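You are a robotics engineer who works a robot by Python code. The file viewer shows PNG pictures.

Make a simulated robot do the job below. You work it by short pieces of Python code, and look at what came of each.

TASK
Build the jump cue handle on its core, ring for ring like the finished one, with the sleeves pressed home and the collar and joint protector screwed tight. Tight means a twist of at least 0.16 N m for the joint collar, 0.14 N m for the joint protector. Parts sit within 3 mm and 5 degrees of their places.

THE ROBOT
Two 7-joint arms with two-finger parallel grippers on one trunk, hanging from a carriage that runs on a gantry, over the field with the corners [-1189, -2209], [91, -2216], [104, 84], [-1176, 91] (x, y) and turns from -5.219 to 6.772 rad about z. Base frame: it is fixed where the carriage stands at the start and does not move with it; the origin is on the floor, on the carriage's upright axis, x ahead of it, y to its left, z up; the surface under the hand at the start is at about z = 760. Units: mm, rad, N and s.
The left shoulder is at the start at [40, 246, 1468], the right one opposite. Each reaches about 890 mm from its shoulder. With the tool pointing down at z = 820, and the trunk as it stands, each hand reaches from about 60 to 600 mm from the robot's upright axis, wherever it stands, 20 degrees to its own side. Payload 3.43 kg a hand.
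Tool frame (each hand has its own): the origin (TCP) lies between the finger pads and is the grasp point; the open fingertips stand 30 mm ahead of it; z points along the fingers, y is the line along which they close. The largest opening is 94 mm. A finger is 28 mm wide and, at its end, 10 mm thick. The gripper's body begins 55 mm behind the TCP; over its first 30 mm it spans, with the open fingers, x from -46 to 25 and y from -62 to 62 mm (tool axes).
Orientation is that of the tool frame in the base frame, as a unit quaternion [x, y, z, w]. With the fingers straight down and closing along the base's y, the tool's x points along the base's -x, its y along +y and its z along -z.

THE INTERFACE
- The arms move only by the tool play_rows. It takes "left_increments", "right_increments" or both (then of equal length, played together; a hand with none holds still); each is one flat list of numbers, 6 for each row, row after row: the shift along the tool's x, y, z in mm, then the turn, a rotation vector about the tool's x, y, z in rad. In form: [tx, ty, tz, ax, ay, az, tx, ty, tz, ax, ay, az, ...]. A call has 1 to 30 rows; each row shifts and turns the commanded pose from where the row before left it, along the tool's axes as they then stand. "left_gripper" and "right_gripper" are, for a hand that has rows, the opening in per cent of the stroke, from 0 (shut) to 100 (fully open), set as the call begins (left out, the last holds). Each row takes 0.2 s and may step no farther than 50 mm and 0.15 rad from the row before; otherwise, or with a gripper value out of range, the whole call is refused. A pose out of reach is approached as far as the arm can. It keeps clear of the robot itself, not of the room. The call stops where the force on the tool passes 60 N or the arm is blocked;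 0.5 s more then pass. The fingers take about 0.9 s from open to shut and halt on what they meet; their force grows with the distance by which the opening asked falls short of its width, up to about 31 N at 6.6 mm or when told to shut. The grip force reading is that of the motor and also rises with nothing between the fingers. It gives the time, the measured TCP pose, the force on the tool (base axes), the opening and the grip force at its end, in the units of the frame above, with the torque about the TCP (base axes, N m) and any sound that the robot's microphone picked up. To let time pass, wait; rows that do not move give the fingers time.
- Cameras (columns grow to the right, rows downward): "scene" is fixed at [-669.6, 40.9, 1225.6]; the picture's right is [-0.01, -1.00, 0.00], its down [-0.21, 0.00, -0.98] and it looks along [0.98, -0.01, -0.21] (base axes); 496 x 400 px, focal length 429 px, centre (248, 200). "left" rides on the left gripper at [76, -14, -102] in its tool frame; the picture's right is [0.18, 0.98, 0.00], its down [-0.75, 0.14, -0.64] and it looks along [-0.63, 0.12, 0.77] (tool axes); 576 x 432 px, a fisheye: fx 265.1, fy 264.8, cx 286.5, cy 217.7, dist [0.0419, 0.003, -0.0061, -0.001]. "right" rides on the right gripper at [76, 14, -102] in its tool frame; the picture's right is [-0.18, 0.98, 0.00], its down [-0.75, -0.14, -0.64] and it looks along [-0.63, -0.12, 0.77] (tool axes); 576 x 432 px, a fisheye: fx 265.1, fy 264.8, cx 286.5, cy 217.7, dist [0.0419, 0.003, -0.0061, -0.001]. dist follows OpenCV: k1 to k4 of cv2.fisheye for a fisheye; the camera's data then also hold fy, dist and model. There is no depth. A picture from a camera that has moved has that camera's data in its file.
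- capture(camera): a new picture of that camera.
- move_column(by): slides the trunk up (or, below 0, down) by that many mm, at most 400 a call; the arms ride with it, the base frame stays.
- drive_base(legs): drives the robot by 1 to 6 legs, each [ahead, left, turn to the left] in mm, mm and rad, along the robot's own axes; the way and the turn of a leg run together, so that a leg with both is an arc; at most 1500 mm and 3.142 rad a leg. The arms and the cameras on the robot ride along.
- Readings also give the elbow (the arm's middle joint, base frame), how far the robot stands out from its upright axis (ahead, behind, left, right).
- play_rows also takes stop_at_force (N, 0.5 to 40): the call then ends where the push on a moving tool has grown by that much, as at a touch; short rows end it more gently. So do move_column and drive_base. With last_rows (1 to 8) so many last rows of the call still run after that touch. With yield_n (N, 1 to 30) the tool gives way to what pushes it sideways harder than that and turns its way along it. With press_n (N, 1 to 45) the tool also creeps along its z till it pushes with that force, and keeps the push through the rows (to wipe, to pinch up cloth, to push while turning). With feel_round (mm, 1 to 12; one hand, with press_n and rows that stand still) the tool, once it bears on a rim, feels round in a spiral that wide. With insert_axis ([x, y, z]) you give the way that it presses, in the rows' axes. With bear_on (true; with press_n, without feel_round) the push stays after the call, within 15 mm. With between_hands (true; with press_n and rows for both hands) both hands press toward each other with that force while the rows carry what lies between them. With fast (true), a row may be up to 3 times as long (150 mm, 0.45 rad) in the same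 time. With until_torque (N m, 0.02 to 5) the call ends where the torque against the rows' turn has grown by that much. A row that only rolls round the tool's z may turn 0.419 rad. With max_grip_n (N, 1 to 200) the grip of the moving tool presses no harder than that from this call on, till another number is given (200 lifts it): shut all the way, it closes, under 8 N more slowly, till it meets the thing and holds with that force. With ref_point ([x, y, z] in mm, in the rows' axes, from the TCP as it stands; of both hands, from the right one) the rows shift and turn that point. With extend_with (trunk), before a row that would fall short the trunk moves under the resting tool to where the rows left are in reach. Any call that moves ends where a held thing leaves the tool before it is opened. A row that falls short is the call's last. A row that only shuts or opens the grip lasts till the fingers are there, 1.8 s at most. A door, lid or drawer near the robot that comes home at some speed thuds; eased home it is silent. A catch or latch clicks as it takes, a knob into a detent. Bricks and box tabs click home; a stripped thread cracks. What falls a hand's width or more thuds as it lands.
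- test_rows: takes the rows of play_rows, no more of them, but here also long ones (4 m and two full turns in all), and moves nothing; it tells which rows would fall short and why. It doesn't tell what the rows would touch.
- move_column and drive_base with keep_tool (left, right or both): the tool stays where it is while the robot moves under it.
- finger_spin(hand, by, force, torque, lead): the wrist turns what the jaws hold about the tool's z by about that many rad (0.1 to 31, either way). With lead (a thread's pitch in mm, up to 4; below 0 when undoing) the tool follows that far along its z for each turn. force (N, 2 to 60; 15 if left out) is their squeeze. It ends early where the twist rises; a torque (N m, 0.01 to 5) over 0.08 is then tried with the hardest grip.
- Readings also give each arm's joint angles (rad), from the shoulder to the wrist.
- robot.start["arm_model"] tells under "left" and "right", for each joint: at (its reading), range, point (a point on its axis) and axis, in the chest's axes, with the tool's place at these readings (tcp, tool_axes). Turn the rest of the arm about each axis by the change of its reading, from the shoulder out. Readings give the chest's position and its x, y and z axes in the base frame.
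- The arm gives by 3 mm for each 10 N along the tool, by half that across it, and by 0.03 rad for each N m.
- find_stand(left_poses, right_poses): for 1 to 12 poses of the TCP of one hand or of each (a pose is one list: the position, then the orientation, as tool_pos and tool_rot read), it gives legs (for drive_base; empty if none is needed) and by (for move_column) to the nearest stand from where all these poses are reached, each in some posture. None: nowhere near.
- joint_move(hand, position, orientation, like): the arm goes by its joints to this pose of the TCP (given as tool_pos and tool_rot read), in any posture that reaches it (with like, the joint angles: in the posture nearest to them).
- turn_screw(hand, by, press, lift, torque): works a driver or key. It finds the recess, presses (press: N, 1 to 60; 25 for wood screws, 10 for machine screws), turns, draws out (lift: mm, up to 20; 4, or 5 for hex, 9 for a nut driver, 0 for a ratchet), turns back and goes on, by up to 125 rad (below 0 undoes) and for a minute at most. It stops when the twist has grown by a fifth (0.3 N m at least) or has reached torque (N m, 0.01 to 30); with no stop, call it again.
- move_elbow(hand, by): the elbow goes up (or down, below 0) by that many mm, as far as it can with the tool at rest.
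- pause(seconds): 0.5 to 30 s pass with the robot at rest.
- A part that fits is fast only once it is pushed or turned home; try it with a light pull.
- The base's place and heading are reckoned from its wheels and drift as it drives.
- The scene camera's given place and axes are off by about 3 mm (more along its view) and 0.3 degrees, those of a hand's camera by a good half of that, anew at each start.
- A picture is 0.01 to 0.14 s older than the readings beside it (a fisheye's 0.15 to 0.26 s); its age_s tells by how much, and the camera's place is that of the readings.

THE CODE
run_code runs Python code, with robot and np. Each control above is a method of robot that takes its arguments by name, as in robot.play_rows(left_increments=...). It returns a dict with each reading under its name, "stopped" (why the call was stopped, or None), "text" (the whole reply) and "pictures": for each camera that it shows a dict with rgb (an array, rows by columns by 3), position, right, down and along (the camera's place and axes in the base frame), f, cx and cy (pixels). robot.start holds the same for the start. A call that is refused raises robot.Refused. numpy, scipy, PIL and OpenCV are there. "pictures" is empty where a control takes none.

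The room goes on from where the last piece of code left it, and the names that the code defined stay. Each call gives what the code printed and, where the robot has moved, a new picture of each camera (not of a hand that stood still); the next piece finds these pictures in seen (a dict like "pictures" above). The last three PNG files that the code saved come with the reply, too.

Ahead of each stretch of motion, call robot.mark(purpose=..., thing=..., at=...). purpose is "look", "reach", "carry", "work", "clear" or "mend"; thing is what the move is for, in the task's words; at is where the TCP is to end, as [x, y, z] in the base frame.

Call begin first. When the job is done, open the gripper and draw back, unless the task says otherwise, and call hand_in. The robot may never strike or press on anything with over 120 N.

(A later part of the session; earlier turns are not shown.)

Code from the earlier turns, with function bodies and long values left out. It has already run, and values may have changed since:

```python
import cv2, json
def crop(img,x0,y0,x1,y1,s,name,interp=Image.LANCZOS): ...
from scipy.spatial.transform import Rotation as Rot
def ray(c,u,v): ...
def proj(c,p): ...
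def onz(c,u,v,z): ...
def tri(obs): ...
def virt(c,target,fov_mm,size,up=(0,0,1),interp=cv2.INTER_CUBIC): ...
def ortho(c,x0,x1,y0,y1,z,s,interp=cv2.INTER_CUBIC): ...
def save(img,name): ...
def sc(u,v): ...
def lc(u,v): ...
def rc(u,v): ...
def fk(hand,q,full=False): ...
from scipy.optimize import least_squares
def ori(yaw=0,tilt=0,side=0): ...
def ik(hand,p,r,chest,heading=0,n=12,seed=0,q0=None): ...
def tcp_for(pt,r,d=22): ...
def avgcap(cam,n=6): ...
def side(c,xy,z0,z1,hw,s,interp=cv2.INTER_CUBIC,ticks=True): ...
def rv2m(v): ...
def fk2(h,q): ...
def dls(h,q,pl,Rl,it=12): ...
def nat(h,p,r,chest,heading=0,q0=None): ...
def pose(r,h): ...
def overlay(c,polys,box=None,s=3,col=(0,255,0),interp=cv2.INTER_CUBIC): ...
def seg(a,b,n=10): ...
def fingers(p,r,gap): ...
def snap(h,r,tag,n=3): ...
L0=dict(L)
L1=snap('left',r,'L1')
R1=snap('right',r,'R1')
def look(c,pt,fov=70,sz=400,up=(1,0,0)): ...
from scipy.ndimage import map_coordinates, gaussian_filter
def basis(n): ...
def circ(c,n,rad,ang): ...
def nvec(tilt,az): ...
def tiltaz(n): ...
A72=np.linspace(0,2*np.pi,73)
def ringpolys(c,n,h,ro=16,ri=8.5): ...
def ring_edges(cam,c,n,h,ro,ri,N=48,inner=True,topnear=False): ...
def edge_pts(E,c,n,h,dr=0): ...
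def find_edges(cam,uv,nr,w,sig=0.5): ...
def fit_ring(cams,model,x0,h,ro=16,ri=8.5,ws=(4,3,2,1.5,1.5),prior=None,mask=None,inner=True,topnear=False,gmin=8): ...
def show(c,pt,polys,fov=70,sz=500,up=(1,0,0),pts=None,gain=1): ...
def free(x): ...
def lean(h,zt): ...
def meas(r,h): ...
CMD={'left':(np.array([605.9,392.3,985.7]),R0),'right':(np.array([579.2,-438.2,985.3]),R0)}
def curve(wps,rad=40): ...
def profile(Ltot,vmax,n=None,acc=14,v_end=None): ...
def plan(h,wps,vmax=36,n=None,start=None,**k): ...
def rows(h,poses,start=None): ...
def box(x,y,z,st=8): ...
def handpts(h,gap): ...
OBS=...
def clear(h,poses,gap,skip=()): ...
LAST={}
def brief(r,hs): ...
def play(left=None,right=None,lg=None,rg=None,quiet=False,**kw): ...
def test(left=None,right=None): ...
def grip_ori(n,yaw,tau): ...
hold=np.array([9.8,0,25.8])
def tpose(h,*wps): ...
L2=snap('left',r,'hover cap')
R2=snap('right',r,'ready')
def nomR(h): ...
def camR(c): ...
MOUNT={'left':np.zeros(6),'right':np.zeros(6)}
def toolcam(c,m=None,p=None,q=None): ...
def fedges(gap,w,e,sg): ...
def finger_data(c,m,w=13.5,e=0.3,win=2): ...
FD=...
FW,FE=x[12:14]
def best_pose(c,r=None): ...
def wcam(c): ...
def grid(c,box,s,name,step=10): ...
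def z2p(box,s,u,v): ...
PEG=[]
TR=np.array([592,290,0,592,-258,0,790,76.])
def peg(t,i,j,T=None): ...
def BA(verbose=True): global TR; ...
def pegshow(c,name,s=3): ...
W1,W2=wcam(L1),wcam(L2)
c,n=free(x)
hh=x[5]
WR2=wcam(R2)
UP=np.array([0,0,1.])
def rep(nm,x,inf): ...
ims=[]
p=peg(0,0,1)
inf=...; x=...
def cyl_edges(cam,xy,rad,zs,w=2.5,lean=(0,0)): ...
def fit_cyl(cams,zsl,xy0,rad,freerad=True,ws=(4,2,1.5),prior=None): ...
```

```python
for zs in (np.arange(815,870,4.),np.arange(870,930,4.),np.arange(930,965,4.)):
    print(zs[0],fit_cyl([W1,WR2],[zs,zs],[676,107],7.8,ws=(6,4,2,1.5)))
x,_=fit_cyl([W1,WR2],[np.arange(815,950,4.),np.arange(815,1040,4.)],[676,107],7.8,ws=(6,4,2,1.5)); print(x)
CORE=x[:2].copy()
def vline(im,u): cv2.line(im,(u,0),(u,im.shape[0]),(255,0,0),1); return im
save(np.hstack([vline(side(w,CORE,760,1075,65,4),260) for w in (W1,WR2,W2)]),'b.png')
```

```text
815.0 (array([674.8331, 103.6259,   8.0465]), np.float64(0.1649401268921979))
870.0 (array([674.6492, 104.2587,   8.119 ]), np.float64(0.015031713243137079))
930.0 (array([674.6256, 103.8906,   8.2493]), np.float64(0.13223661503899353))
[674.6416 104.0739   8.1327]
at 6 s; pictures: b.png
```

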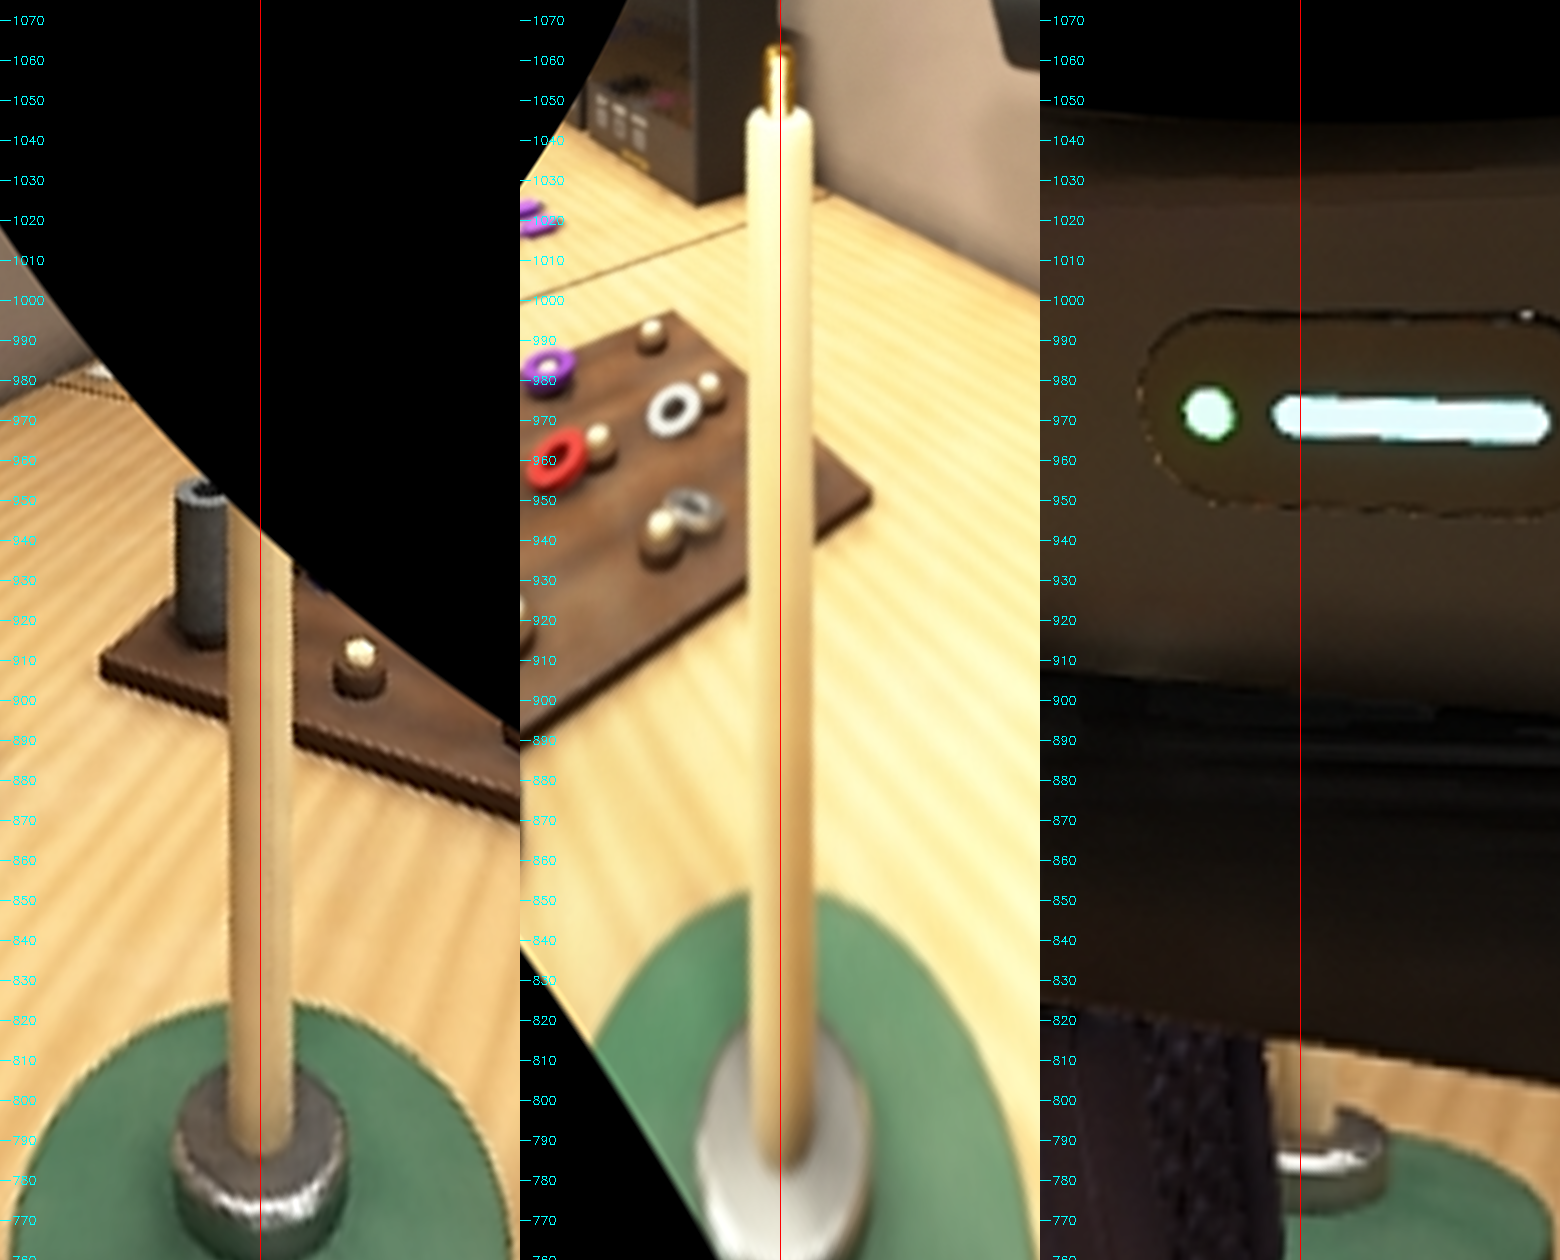

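```python
OBS['core']=(CORE[0],CORE[1],8,760,1064); OBS['stand']=(CORE[0],CORE[1],62,760,778); OBS['hub']=(CORE[0],CORE[1],22,760,793); OBS['model']=(905,28,17,760,1072)
print('cmd off',L2['pose'][0]-CMD['left'][0],(L2['pose'][1]*CMD['left'][1].inv()).as_rotvec(), R2['pose'][0]-CMD['right'][0],(R2['pose'][1]*CMD['right'][1].inv()).as_rotvec())
capc=np.array([591.5,340.2,784.8]); capn=nvec(22.7,-97)
g=grip_ori(capn,-90,45); gp=capc-g.apply(hold)
def offs(c):
    p,q=c.get('pose') or best_pose(c); cp,cq=CMD[c['h']]; return p-cp,q*cq.inv()
def rebase(c,k=1.):
    """take the measured pose as where the commanded pose stands"""
    p,q=c.get('pose') or best_pose(c); cp,cq=CMD[c['h']]
    CMD[c['h']]=(cp+k*(p-cp),Rot.from_rotvec(k*(q*cq.inv()).as_rotvec())*cq)
rebase(L2)
def mark(pur,thing,at): robot.mark(purpose=pur,thing=thing,at=[float(v) for v in np.round(at,1)])
def still(h,n=1): return [CMD[h]]*n
pl=plan('left',[(gp+capn*22,g,15),(gp,g)],vmax=18); print(len(pl),clear('left',pl,50),test(pl))
mark('reach','black butt cap',gp)
r=play(pl)
L3=snap('left',r,'at cap')
w=wcam(L3); save(show(w,capc,ringpolys(capc,capn,15)+fingers(*best_pose(L3),50),fov=90,sz=700,up=(0,0,1),gain=2),'a.png')
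```

```text
cmd off [ 0.8657  1.0886 -0.1776] [ 0.0012 -0.0021  0.0001] [-0.0601  0.3435  0.7504] [-0.0063  0.0052 -0.0046]
4 {'fing-z': 777.7} every row is in reach
left t 8.2 pos [590.7 338.7 811.3] off [ 0.5 -2.3 -1.1] roff [-0.005  0.004  0.001] F [-0.5, -0.4, -0.6] T [0.01, 0.01, 0.01] gap 50.1 gf 0.1 
   q [0.356, 0.037, 0.456, 0.792, -0.71, -1.178, -1.368] chest z 1460.6
STOP: None | ["left joints allow a turn about the tool's z of: [3.84, -6.283]"]
at 8 s; pictures: scene, left, a.png
```

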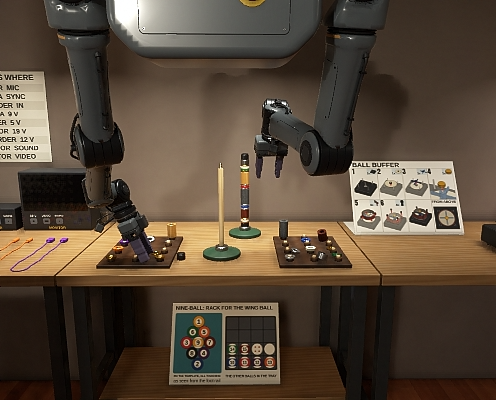

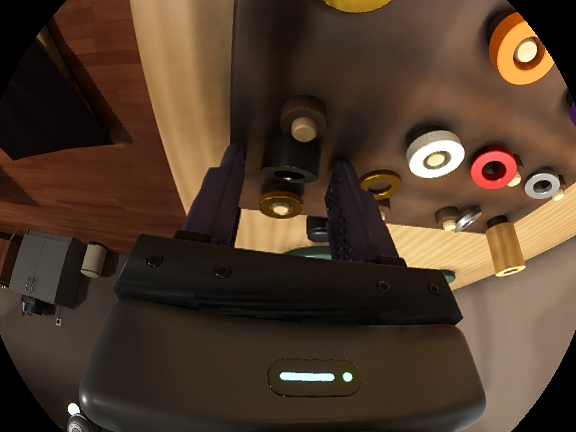

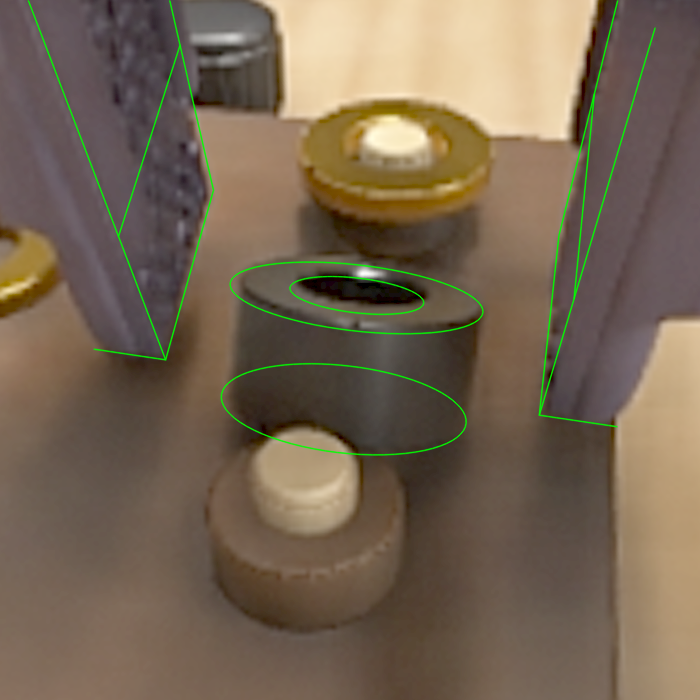

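```python
def peg_blob(c,w,P3,rad=6.0):
    """centre of a bright peg top near its predicted place"""
    v=virt(w,P3,26,(78,78),(1,0,0)); im=v['rgb'].astype(float); gsc=im[...,1]+im[...,2]*0.5+im[...,0]*0.3
    ang=np.linspace(0,2*np.pi,24,endpoint=False); a=proj(v,circ(P3,UP,rad-1.0,ang)); b=proj(v,circ(P3,UP,rad+1.3,ang)); cen=proj(v,P3)
    gs=gaussian_filter(np.sqrt(gsc),1.5); best=None
    dx,dy=np.meshgrid(np.arange(-9,9.1,.5),np.arange(-9,9.1,.5)); dx=dx.ravel()[:,None]; dy=dy.ravel()[:,None]
    A=map_coordinates(gs,[a[:,1]+dy,a[:,0]+dx],order=1); B=map_coordinates(gs,[b[:,1]+dy,b[:,0]+dx],order=1)
    sc_=np.sqrt(np.maximum(A-B,0)).mean(1); k=sc_.argmax(); q=cen+[dx[k,0],dy[k,0]]
    return proj(w,w['position']+100*ray(v,*q)),sc_[k],np.mean((A-B)[k]>0.5),v,q
def visible(c,uv):
    u,v=uv
    return 8<u<568 and 8<v<(225 if 70<u<500 else 420) and np.hypot(u-286.5,v-217.7)<292
def addpegs(c,lst=None,showit=True):
    w=wcam(c); tiles=[]; global PEG
    PEG[:]=[o for o in PEG if o[0] is not c]
    for t,i,j in (lst or [(t,i,j) for t in (0,1) for i in range(4) for j in range(3)]):
        P3=peg(t,i,j)
        if (P3-w['position'])@w['along']<=0 or not visible(c,proj(w,P3)): continue
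        uv,s,fr,v,q=peg_blob(c,w,P3); ok=s>1.3 and fr>0.75
        im=cv2.resize(v['rgb'],(156,156)); cv2.circle(im,(int(q[0]*2+1),int(q[1]*2+1)),3,(0,200,0) if ok else (255,0,0),-1); cv2.putText(im,'%d%d%d %.1f %.2f'%(t,i,j,s,fr),(2,14),0,.45,(0,255,255),1); tiles.append(im)
        if ok: PEG.append((c,t,i,j,*uv))
    if showit and tiles:
        while len(tiles)%8: tiles.append(np.zeros_like(tiles[0]))
        return np.vstack([np.hstack(tiles[k:k+8]) for k in range(0,len(tiles),8)])
save(np.vstack([addpegs(c) for c in (L1,L2,L3,R1,R2)]),'a.png')
BA()
W1,W2,W3=wcam(L1),wcam(L2),wcam(L3)
x,inf=fit_ring([W1,W2,W3],lambda x:(*free(x),x[5]),[*capc,-.05,-.41,15],16,ri=8.3,inner='all',topnear=True,gmin=4,ws=(2,2,1.5))
c,n=free(x);hh=x[5]; print(c,tiltaz(n),hh,inf['sd'],inf['rms'])
p,q=L3['pose']; print('off',p-CMD['left'][0],'in tool',q.inv().apply(c-p),q.inv().apply(n))
save(np.hstack([show(w,c,ringpolys(c,n,hh),fov=50,gain=2.2,up=(0,0,1)) for w in (W1,W2,W3)]),'b.png')
```

```text
{'left': array([-0.1601, -0.8266, -1.4402, -0.0004,  0.0042,  0.0029]), 'right': array([-1.0029,  0.1756,  5.0121, -0.003 , -0.0019, -0.0027])} [ 592.4364  289.8623   -0.0073  590.1868 -258.8568   -0.0024  787.2728   74.7581]
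L1 8 rms 0.31 [-0.171 -0.387 -0.039 -0.     0.    -0.   ]
hover cap 7 rms 0.32 [ 0.24  -0.437 -0.378 -0.    -0.     0.   ]
at cap 4 rms 0.45 [ 0.164  0.646 -0.166  0.    -0.    -0.   ]
R1 8 rms 0.20 [ 0.117  0.067  0.076 -0.    -0.    -0.   ]
ready 11 rms 0.20 [-0.369  0.16   0.559  0.     0.     0.   ]
[591.0338 340.1674 785.3597] [ 23.4 -95.7] 14.818982771692102 [0.0496 0.0814 0.1058 0.004  0.004  0.0967] 0.45315573490780076
off [ 0.1354 -1.1138 -0.6333] in tool [10.4214 -0.4543 24.2234] [-0.7191  0.0033 -0.6949]
at 8 s; pictures: a.png, b.png
```

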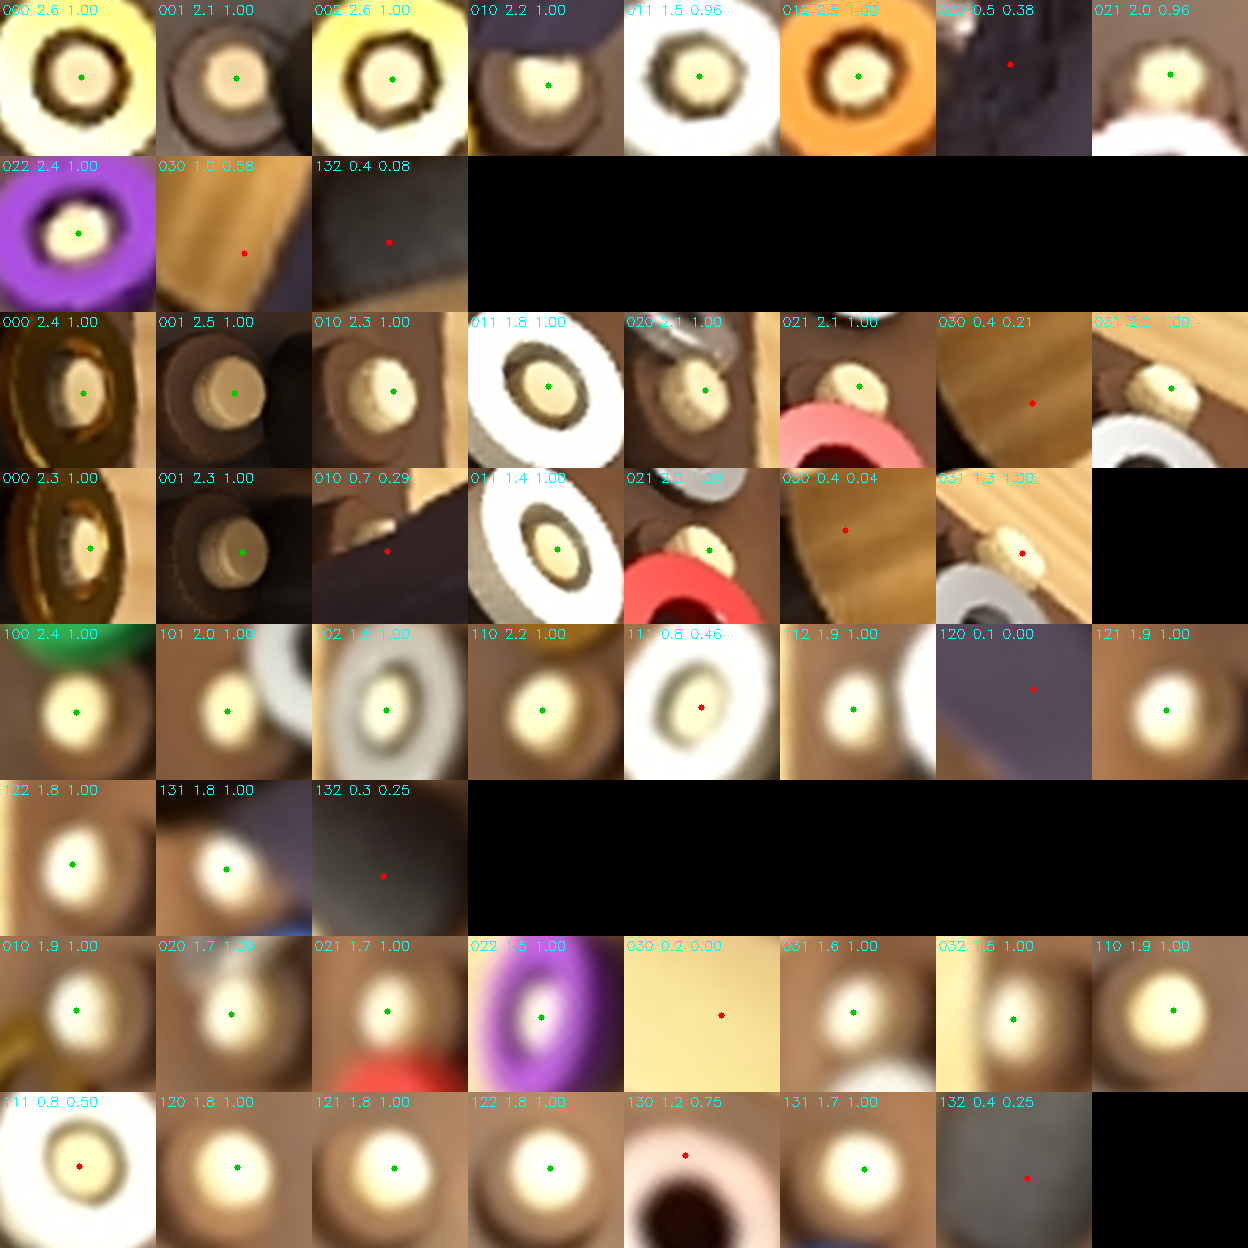

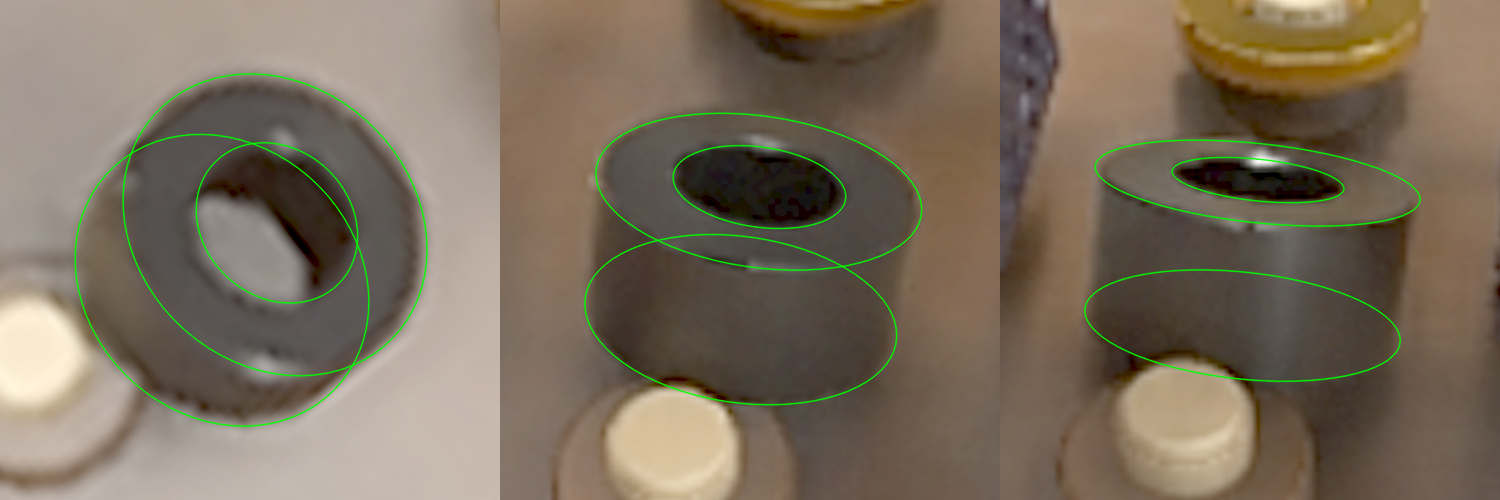

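```python
r=play(still('left'),lg=0)
L4=snap('left',r,'cap gripped')
def inhand(c,x0,h,**k):
    tc=toolcam(c); g2=c['gap']/2
    def mask(cam,P3,uv):
        return ~hidden_by_fingers(cam['position'],P3,max(g2,15.6))
    def m(x): 
        n=np.array([-np.sin(x[3]),x[4],-np.cos(x[3])]); return x[:3],n/np.linalg.norm(n)
    x,inf=fit_ring([tc],m,x0,h,mask=mask,**k); return x,m(x),inf,tc
def hidden_by_fingers(o,P3,g2):
    """tool frame; rays from o to P3 that pass a finger or end near one"""
    t=np.linspace(0.6,0.995,40)[None,:,None]; Q=o+(P3-o)[:,None,:]*t
    return ((abs(Q[...,0])<14.5)&(Q[...,2]<31)&(abs(Q[...,1])>g2-0.9)).any(1)
x,(c,n),inf,tc=inhand(L4,[10.4,0,24.2,np.radians(46),0],15,ri=8.3,inner='all',topnear=True,gmin=4,ws=(3,2,1.5))
print(c,n,np.degrees(x[3]),inf['sd'],inf['rms'])
save(np.hstack([show(tc,c,ringpolys(c,n,15),fov=60,gain=2.2,up=n,pts=inf['D'][0][2]),show(tc,c,[],fov=60,gain=2.2,up=n)]),'a.png')
```

```text
left t 9.4 pos [590.7 338.7 811.2] off [ 0.5 -2.3 -1.2] roff [-0.005  0.004  0.001] F [0.0, 1.1, -0.2] T [0.01, -0.01, 0.02] gap 30.4 gf 31.1 
   q [0.356, 0.037, 0.454, 0.792, -0.709, -1.178, -1.368] chest z 1460.6
STOP: None | ["left joints allow a turn about the tool's z of: [3.84, -6.283]"]
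[11.3317 -0.2448 23.2685] [-0.7206 -0.008  -0.6933] 46.107434901368265 [0.2984 0.1059 0.5211 0.0043 0.0044] 0.2850644215847332
at 9 s; pictures: scene, left, a.png
```

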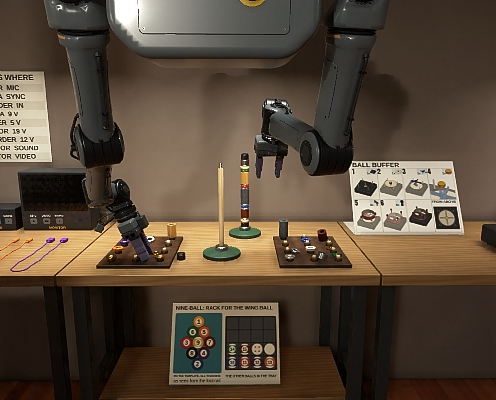

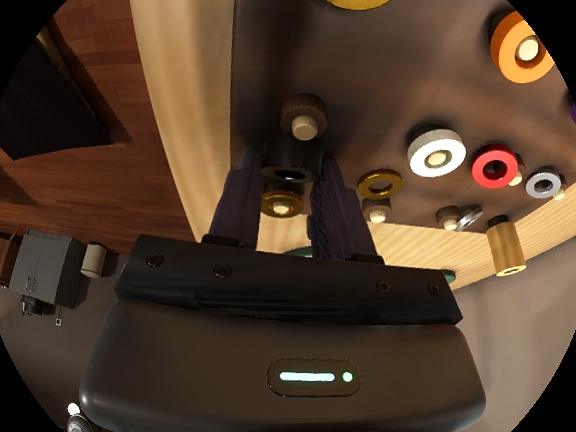

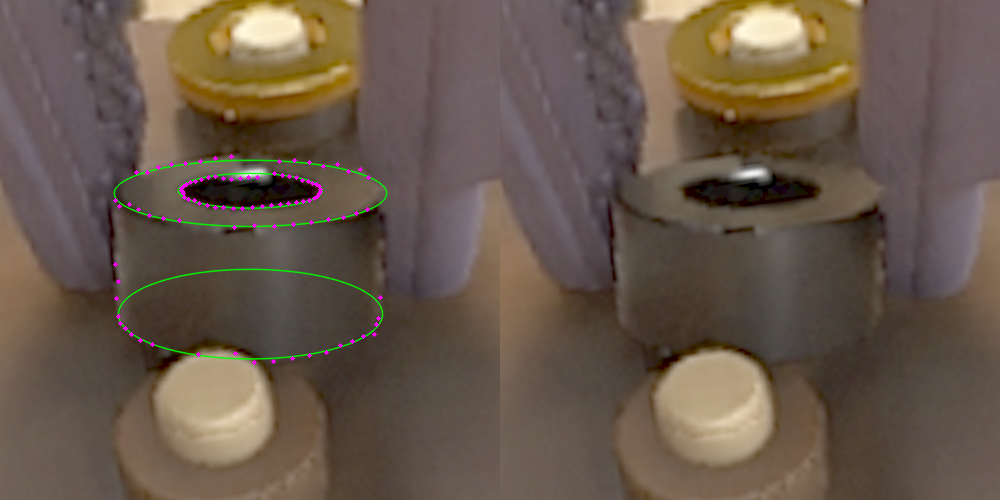

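```python
YAW={'left':-35,'right':35}
HELD={}
def place_ori(h,n,yaw=None):
    """tool orientation that makes the held part's axis n (tool frame) upright"""
    n=np.array(n)/np.linalg.norm(n); tau=np.degrees(np.arctan2(-n[0],-n[2])); q=ori(YAW[h] if yaw is None else yaw,tau); w=q.apply(n)
    ax=np.cross(w,UP); return Rot.from_rotvec(ax)*q
def at_core(h,z,yaw=None,dxy=(0,0)):
    c,n=HELD[h]; q=place_ori(h,n,yaw); return np.array([CORE[0]+dxy[0],CORE[1]+dxy[1],z])-q.apply(c),q
def mix(a,b,t): return a*Rot.from_rotvec((a.inv()*b).as_rotvec()*t)
def heldclear(h,poses,hh):
    c,n=HELD[h]; pts=np.vstack(ringpolys(c,n,hh)); o=1e9
    for p,q in poses:
        W=p+q.apply(pts); o=min(o,np.hypot(np.maximum(0,np.hypot(W[:,0]-CORE[0],W[:,1]-CORE[1])-8),np.maximum(0,W[:,2]-1063)).min())
    return round(o,1)
def carry_path(h,zend,lift=None,back=75,over=22,yaw=None,vmax=38,n=None):
    p0,q0=CMD[h]; pe,qe=at_core(h,zend,yaw); lift=np.array([0,0,45.]) if lift is None else np.array(lift)
    d=p0[:2]-pe[:2]; d/=np.linalg.norm(d); top=max(pe[2]+over,0)
    return plan(h,[(p0+lift,q0,25),(np.r_[pe[:2]+d*back,top],qe,70),(np.r_[pe[:2],top],qe,18),(pe,qe)],vmax=vmax,n=n)
def dense(h,poses,k=4):
    o=[]; a=CMD[h]
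    for b in poses:
        o+=[(a[0]+(b[0]-a[0])*t,mix(a[1],b[1],t)) for t in np.linspace(0,1,k+1)[1:]]; a=b
    return o
HELD['left']=(np.array([10.9,-0.25,23.7]),np.array([-0.72,0,-0.694]))
pl=carry_path('left',1078,lift=capn*20+[0,0,25]); print(len(pl),clear('left',dense('left',pl),31),heldclear('left',dense('left',pl),16)); t=test(pl); print(t); assert t.startswith('every')
mark('carry','black butt cap',at_core('left',801)[0])
r=play(pl)
L5=snap('left',r,'cap over core'); R5=snap('right',r,'obs')
```

```text
15 {'fing-z': 780.6, 'fing-core': 10.5} 10.6
every row is in reach
left t 14.5 pos [ 669.2  108.7 1102.7] off [ 2.2 -1.   0.4] roff [ 0.002 -0.     0.003] F [1.6, -0.6, -0.4] T [-0.01, -0.02, 0.01] gap 30.3 gf 31.2 
   q [0.37, 0.23, -0.478, 1.717, -0.745, -0.955, 0.771] chest z 1460.0
STOP: None | ["left joints allow a turn about the tool's z of: [5.236, -1.222]"]
at 15 s; pictures: scene, left
```

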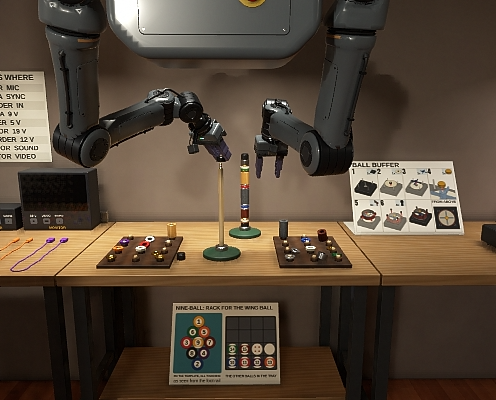

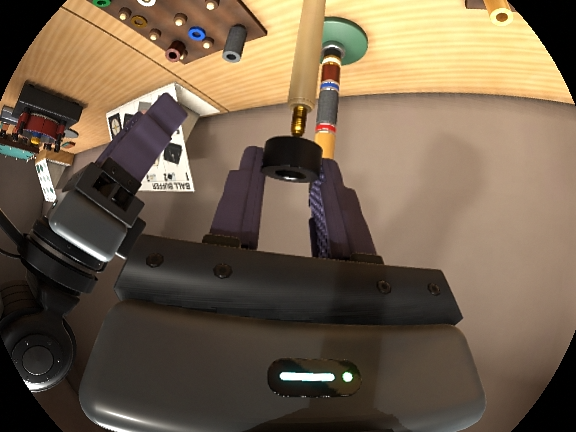

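```python
R5['pose']=R2['pose']
def views(cw,co,z0=1020,z1=1105,hw=35,s=9,gain=1.6):
    o=[]
    for c in (cw,co):
        im=side(wcam(c),CORE,z0,z1,hw,s); im=(255*(im/255.)**(1/gain)).astype(np.uint8); o.append(vline(im,hw*s))
    return np.hstack(o)
save(views(L5,R5),'a.png')
print(best_pose(L5)[0]-CMD['left'][0], L5['tp']-CMD['left'][0])
```

```text
[ 1.6682 -1.2557  0.4369] [ 2.1964 -1.0272  0.4046]
at 15 s; pictures: a.png
```

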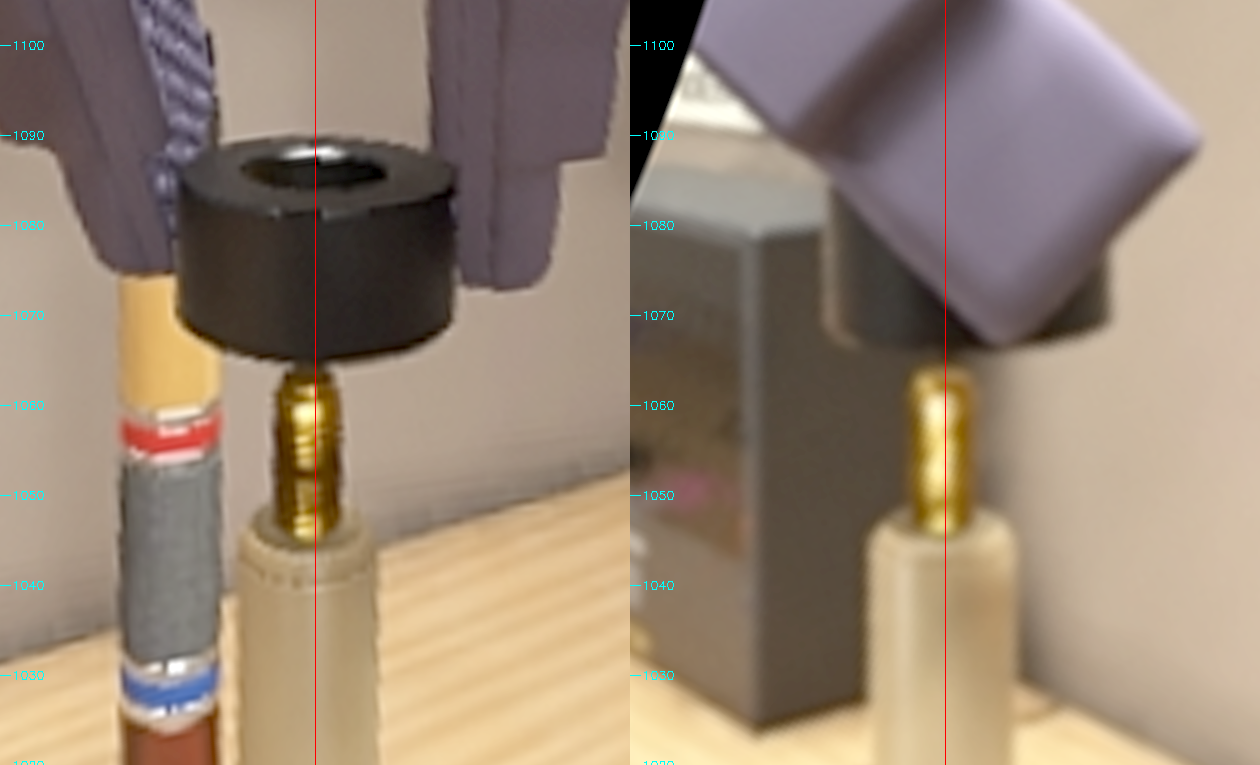

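```python
from scipy.ndimage import gaussian_filter1d
def prof_pair(w,z0,z1,rad,guess=0,win=4.0,s=10,hw=30,tol=0.8):
    """centre (mm, to the picture's right of CORE) of an upright cylinder between z0 and z1"""
    im=side(w,CORE,z0,z1,hw,s,ticks=False).astype(float); im=np.sqrt(im*255); pr=im.mean(0)
    g=np.linalg.norm(gaussian_filter1d(pr,0.35*s,axis=0,order=1),axis=1)*s; u=np.arange(len(g))/s-hw
    best=None
    for c in np.arange(guess-win,guess+win,0.05):
        rr=np.arange(rad-tol,rad+tol,0.05); sc_=np.sqrt(np.interp(c-rr,u,g)*np.interp(c+rr,u,g)); k=sc_.argmax()
        if best is None or sc_[k]>best[0]: best=(sc_[k],c,rr[k])
    return best[1],best[2],best[0]
def rightvec(w): d=CORE-w['position'][:2]; d/=np.linalg.norm(d); return np.array([d[1],-d[0]])
def align(cw,co,zw,zo,zc=(1026,1040),rad=16,z0=None,z1=None,name='a.png',win=4,crad=8):
    A=[];b=[];ims=[]; z0=z0 or zc[0]-4; z1=z1 or zw[1]+22; s=10; hw=32
    for c,zz in ((cw,zw),(co,zo)):
        w=wcam(c); pc=prof_pair(w,*zc,crad); pr=prof_pair(w,*zz,rad,pc[0],win)
        A.append(rightvec(w)); b.append(pr[0]-pc[0]); print(c['h'],'core %.2f r%.2f s%.0f'%pc,'| part %.2f r%.2f s%.0f'%pr)
        im=side(w,CORE,z0,z1,hw,s); im=(255*(im/255.)**(1/1.5)).astype(np.uint8)
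        for (cc,rr,_),(za,zb) in ((pc,zc),(pr,zz)):
            for e in (cc-rr,cc+rr): cv2.line(im,(int((e+hw)*s),int((z1-za)*s)),(int((e+hw)*s),int((z1-zb)*s)),(0,255,0),1)
        for e in (-rad,rad): cv2.line(im,(int((pc[0]+e+hw)*s),int((z1-zc[1])*s)),(int((pc[0]+e+hw)*s),int((z1-min(zw[0],zo[0])+2)*s)),(255,0,0),1)
        ims.append(im)
    save(np.hstack(ims),name); d=np.linalg.solve(np.array(A),b); print('part minus core',np.round(d,2),'per view',np.round(b,2)); return d
d=align(L5,R5,(1070,1074),(1070,1077))
def shift(h,v,vmax=15,n=None,via=None):
    p,q=CMD[h]; w=[(p+np.array(via),q,6)] if via is not None else []
    return plan(h,w+[(p+np.array(v),q)],vmax=vmax,n=n)
pl=shift('left',[-d[0],-d[1],-20],via=[-d[0],-d[1],-6],n=4)
r=play(pl)
L6=snap('left',r,'cap on pin'); R6=snap('right',r,'obs'); R6['pose']=R2['pose']
d=align(L6,R6,(1050,1054),(1050,1057),zc=(1022,1036),name='b.png')
```

```text
left core -1.75 r8.75 s83 | part -0.10 r15.40 s146
right core -0.30 r8.30 s56 | part 2.15 r15.95 s70
part minus core [ 1.16 -2.51] per view [1.65 2.45]
left t 15.7 pos [ 666.3  111.7 1080.6] off [ 0.5 -0.5 -1.7] roff [0.001 0.    0.002] F [-0.4, 0.3, -0.3] T [-0.02, 0.01, 0.0] gap 30.3 gf 31.1 
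   q [0.351, 0.253, -0.51, 1.696, -0.67, -0.915, 0.724] chest z 1460.8
STOP: None | ["left joints allow a turn about the tool's z of: [5.236, -1.396]"]
left core -3.95 r7.20 s40 | part -1.55 r15.65 s89
right core -0.70 r7.90 s38 | part -1.10 r15.80 s68
part minus core [-1.84 -1.72] per view [ 2.4 -0.4]
at 16 s; pictures: scene, left, a.png, b.png
```

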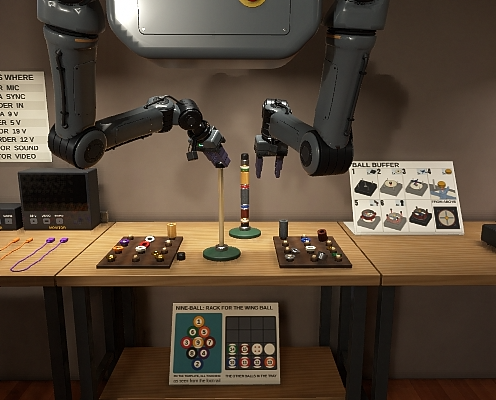

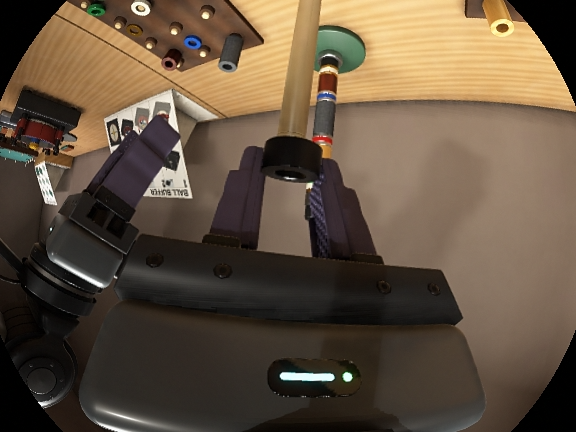

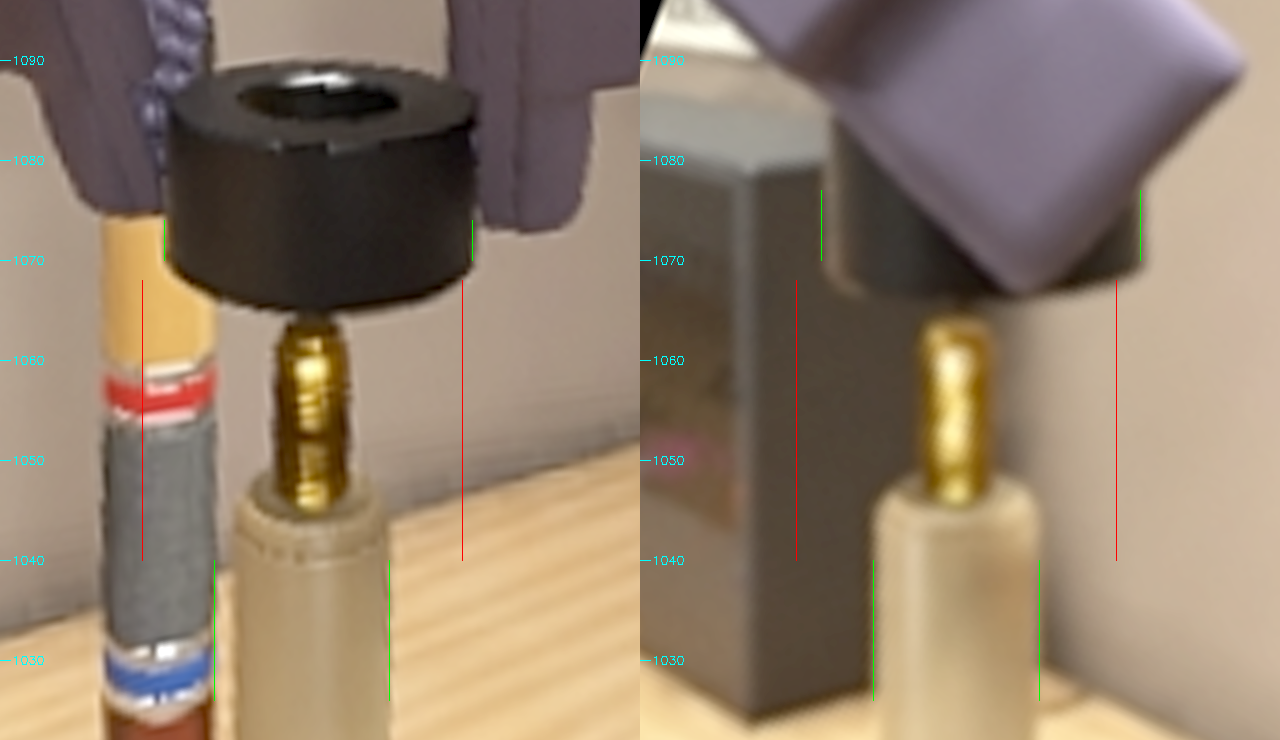

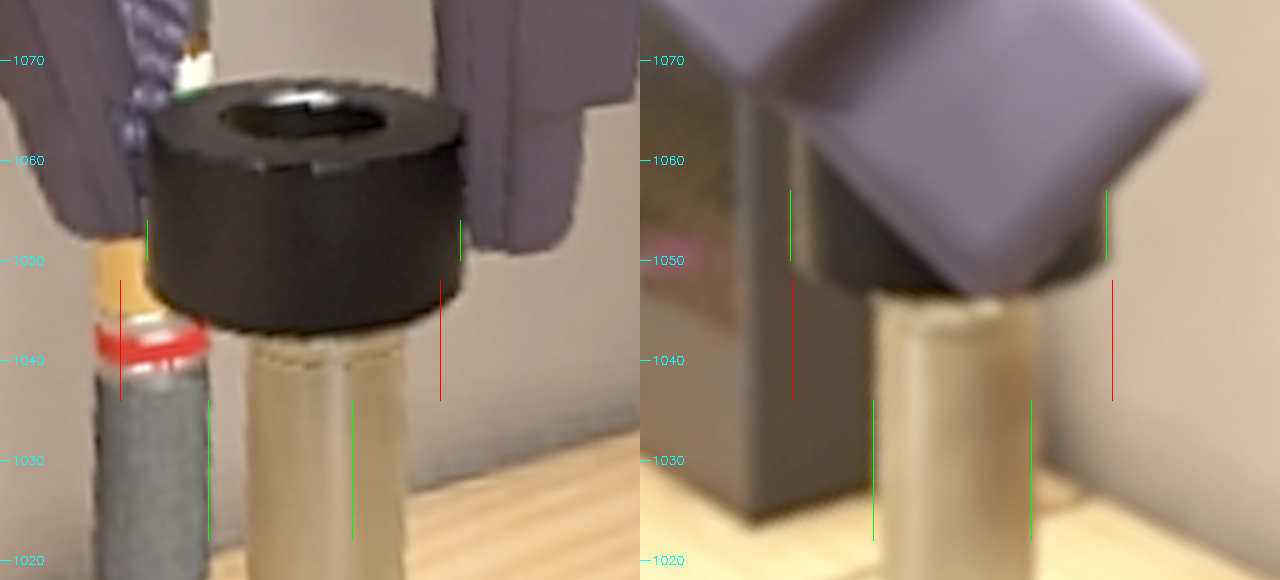

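```python
def align(cw,co,zw,zo,zc=(1026,1040),rad=16,z0=None,z1=None,name='a.png',win=4,crad=8,man={}):
    A=[];b=[];ims=[]; z0=z0 or zc[0]-4; z1=z1 or zw[1]+22; s=10; hw=32
    for k,(c,zz) in enumerate(((cw,zw),(co,zo))):
        w=wcam(c); pc=prof_pair(w,*zc,crad+0.05,0,2.0,tol=0.3); pr=prof_pair(w,*zz,rad,pc[0],win,tol=0.5)
        A.append(rightvec(w)); b.append(pr[0]-pc[0]); print(c['h'],'core %.2f r%.2f s%.0f'%pc,'| part %.2f r%.2f s%.0f'%pr)
        im=side(w,CORE,z0,z1,hw,s); im=(255*(im/255.)**(1/1.5)).astype(np.uint8)
        for (cc,rr,_),(za,zb) in ((pc,zc),(pr,zz)):
            for e in (cc-rr,cc+rr): cv2.line(im,(int((e+hw)*s),int((z1-za)*s)),(int((e+hw)*s),int((z1-zb)*s)),(0,255,0),1)
        for e in (-rad,rad): cv2.line(im,(int((pc[0]+e+hw)*s),int((z1-zc[1])*s)),(int((pc[0]+e+hw)*s),int((z1-min(zw[0],zo[0])+2)*s)),(255,0,0),1)
        ims.append(im)
    save(np.hstack(ims),name); LAST['A']=np.array(A); d=np.linalg.solve(np.array(A),b); print('part minus core',np.round(d,2),'per view',np.round(b,2)); return d
d=align(L6,R6,(1050,1054),(1050,1057),zc=(1022,1036),name='b.png')
assert np.allclose(LAST['A']@d,[-2.2,-.5],atol=0.5)
k=0.8
pl=shift('left',[-k*d[0],-k*d[1],-12],via=[-k*d[0],-k*d[1],-1],n=5)
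r=play(pl,stop_at_force=6)
L7=snap('left',r,'cap on core'); R7=snap('right',r,'obs'); R7['pose']=R2['pose']
d=align(L7,R7,(1038,1042),(1038,1045),zc=(1010,1024),name='a.png')
```

```text
left core 0.50 r7.90 s34 | part -1.55 r15.65 s89
right core -0.70 r7.90 s38 | part -1.10 r15.80 s68
part minus core [0.92 1.84] per view [-2.05 -0.4 ]
left t 17.0 pos [ 665.4  110.5 1070.9] off [ 0.3 -0.3  0.6] roff [0.001 0.    0.002] F [0.1, 0.5, -0.4] T [0.02, -0.03, 0.05] gap 30.3 gf 30.6 
   q [0.342, 0.262, -0.532, 1.679, -0.621, -0.89, 0.696] chest z 1460.8
STOP: None | ["left joints allow a turn about the tool's z of: [5.236, -1.396]"]
left core -0.05 r7.95 s40 | part 0.25 r15.85 s126
right core -0.25 r7.75 s64 | part -0.85 r16.05 s59
part minus core [-0.72  0.05] per view [ 0.3 -0.6]
at 17 s; pictures: scene, left, b.png, a.png
```

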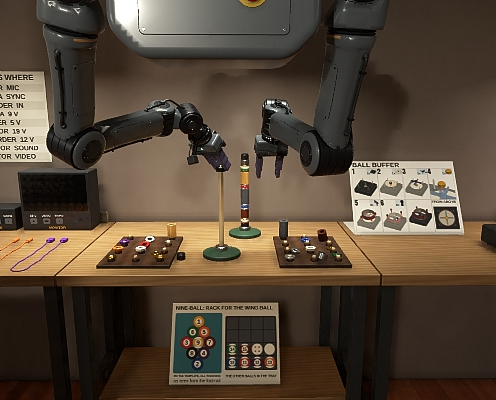

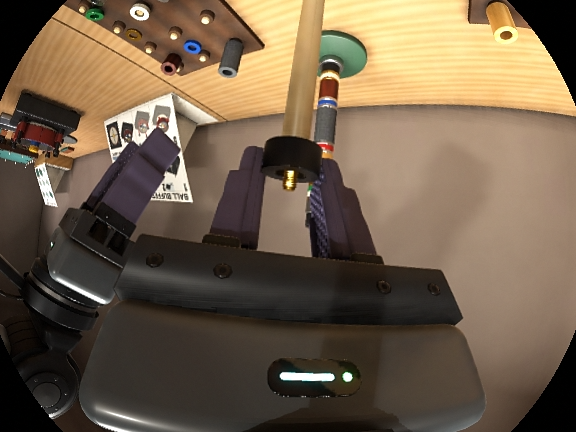

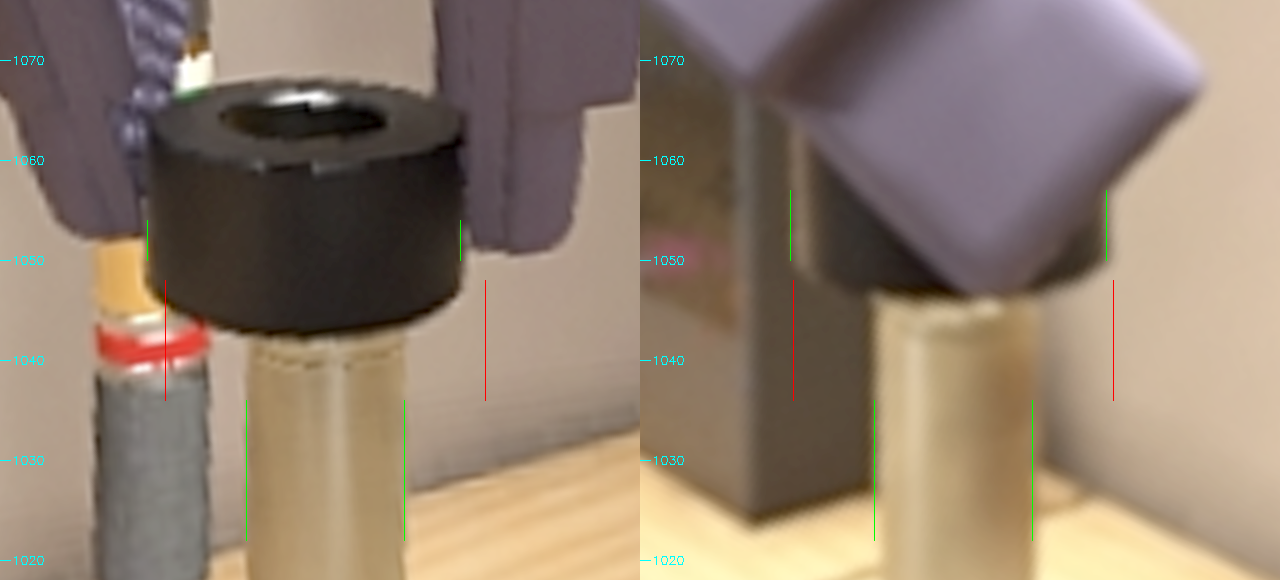

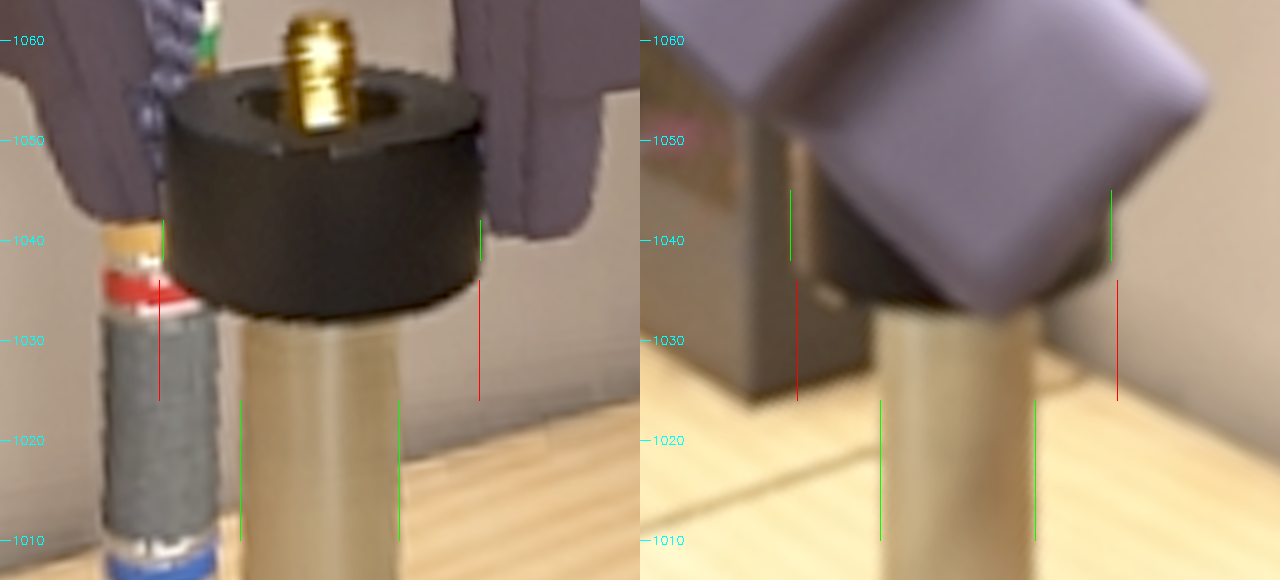

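```python
rebase(L7,0.5)
def heldz(h): p,q=CMD[h]; return (p+q.apply(HELD[h][0]))[2]
print(heldz('left'),CMD['left'][0]+CMD['left'][1].apply(HELD['left'][0]))
p,q=CMD['left']; dz=heldz('left')-800
pl=[(p-[0,0,dz*t],q) for t in np.linspace(0,1,21)[1:]]
print(clear('left',pl,31),test(pl))
r=play(pl,stop_at_force=7)
print(heldz('left'))
L8=snap('left',r,'cap down'); R8=snap('right',r,'obs'); R8['pose']=R2['pose']
save(np.hstack([vline(side(wcam(c),CORE,770,850,35,9),315) for c in (L8,R8)]),'a.png')
```

```text
1046.5462315373534 [ 672.754   104.8486 1046.5462]
{'fing-z': 793.4, 'fing-core': 7.3, 'fing-stand': 15.4, 'fing-hub': 0.4, 'body-core': 11.1, 'cam-z': 811.4} every row is in reach
left t 27.7 pos [665.3 110.6 826.7] off [0.2 0.1 2.4] roff [ 0.003 -0.001  0.004] F [0.2, 1.5, 1.0] T [0.02, 0.04, 0.02] gap 30.3 gf 31.3 
   q [0.389, 0.098, -0.752, 0.834, -0.173, -0.248, 0.34] chest z 1460.8
STOP: stopped in row 20 (left hand): the force on the tool changed by as much as was asked; the commanded pose now lies on the row's line, as far along as the tool got | ["left joints allow a turn about the tool's z of: [5.061, -1.571]", "stopped in row 20 (left hand): the force on the tool changed by as much as was asked; the commanded pose now lies on the row's line, as far along as the tool got"]
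802.3842907397413
at 28 s; pictures: scene, left, a.png
```

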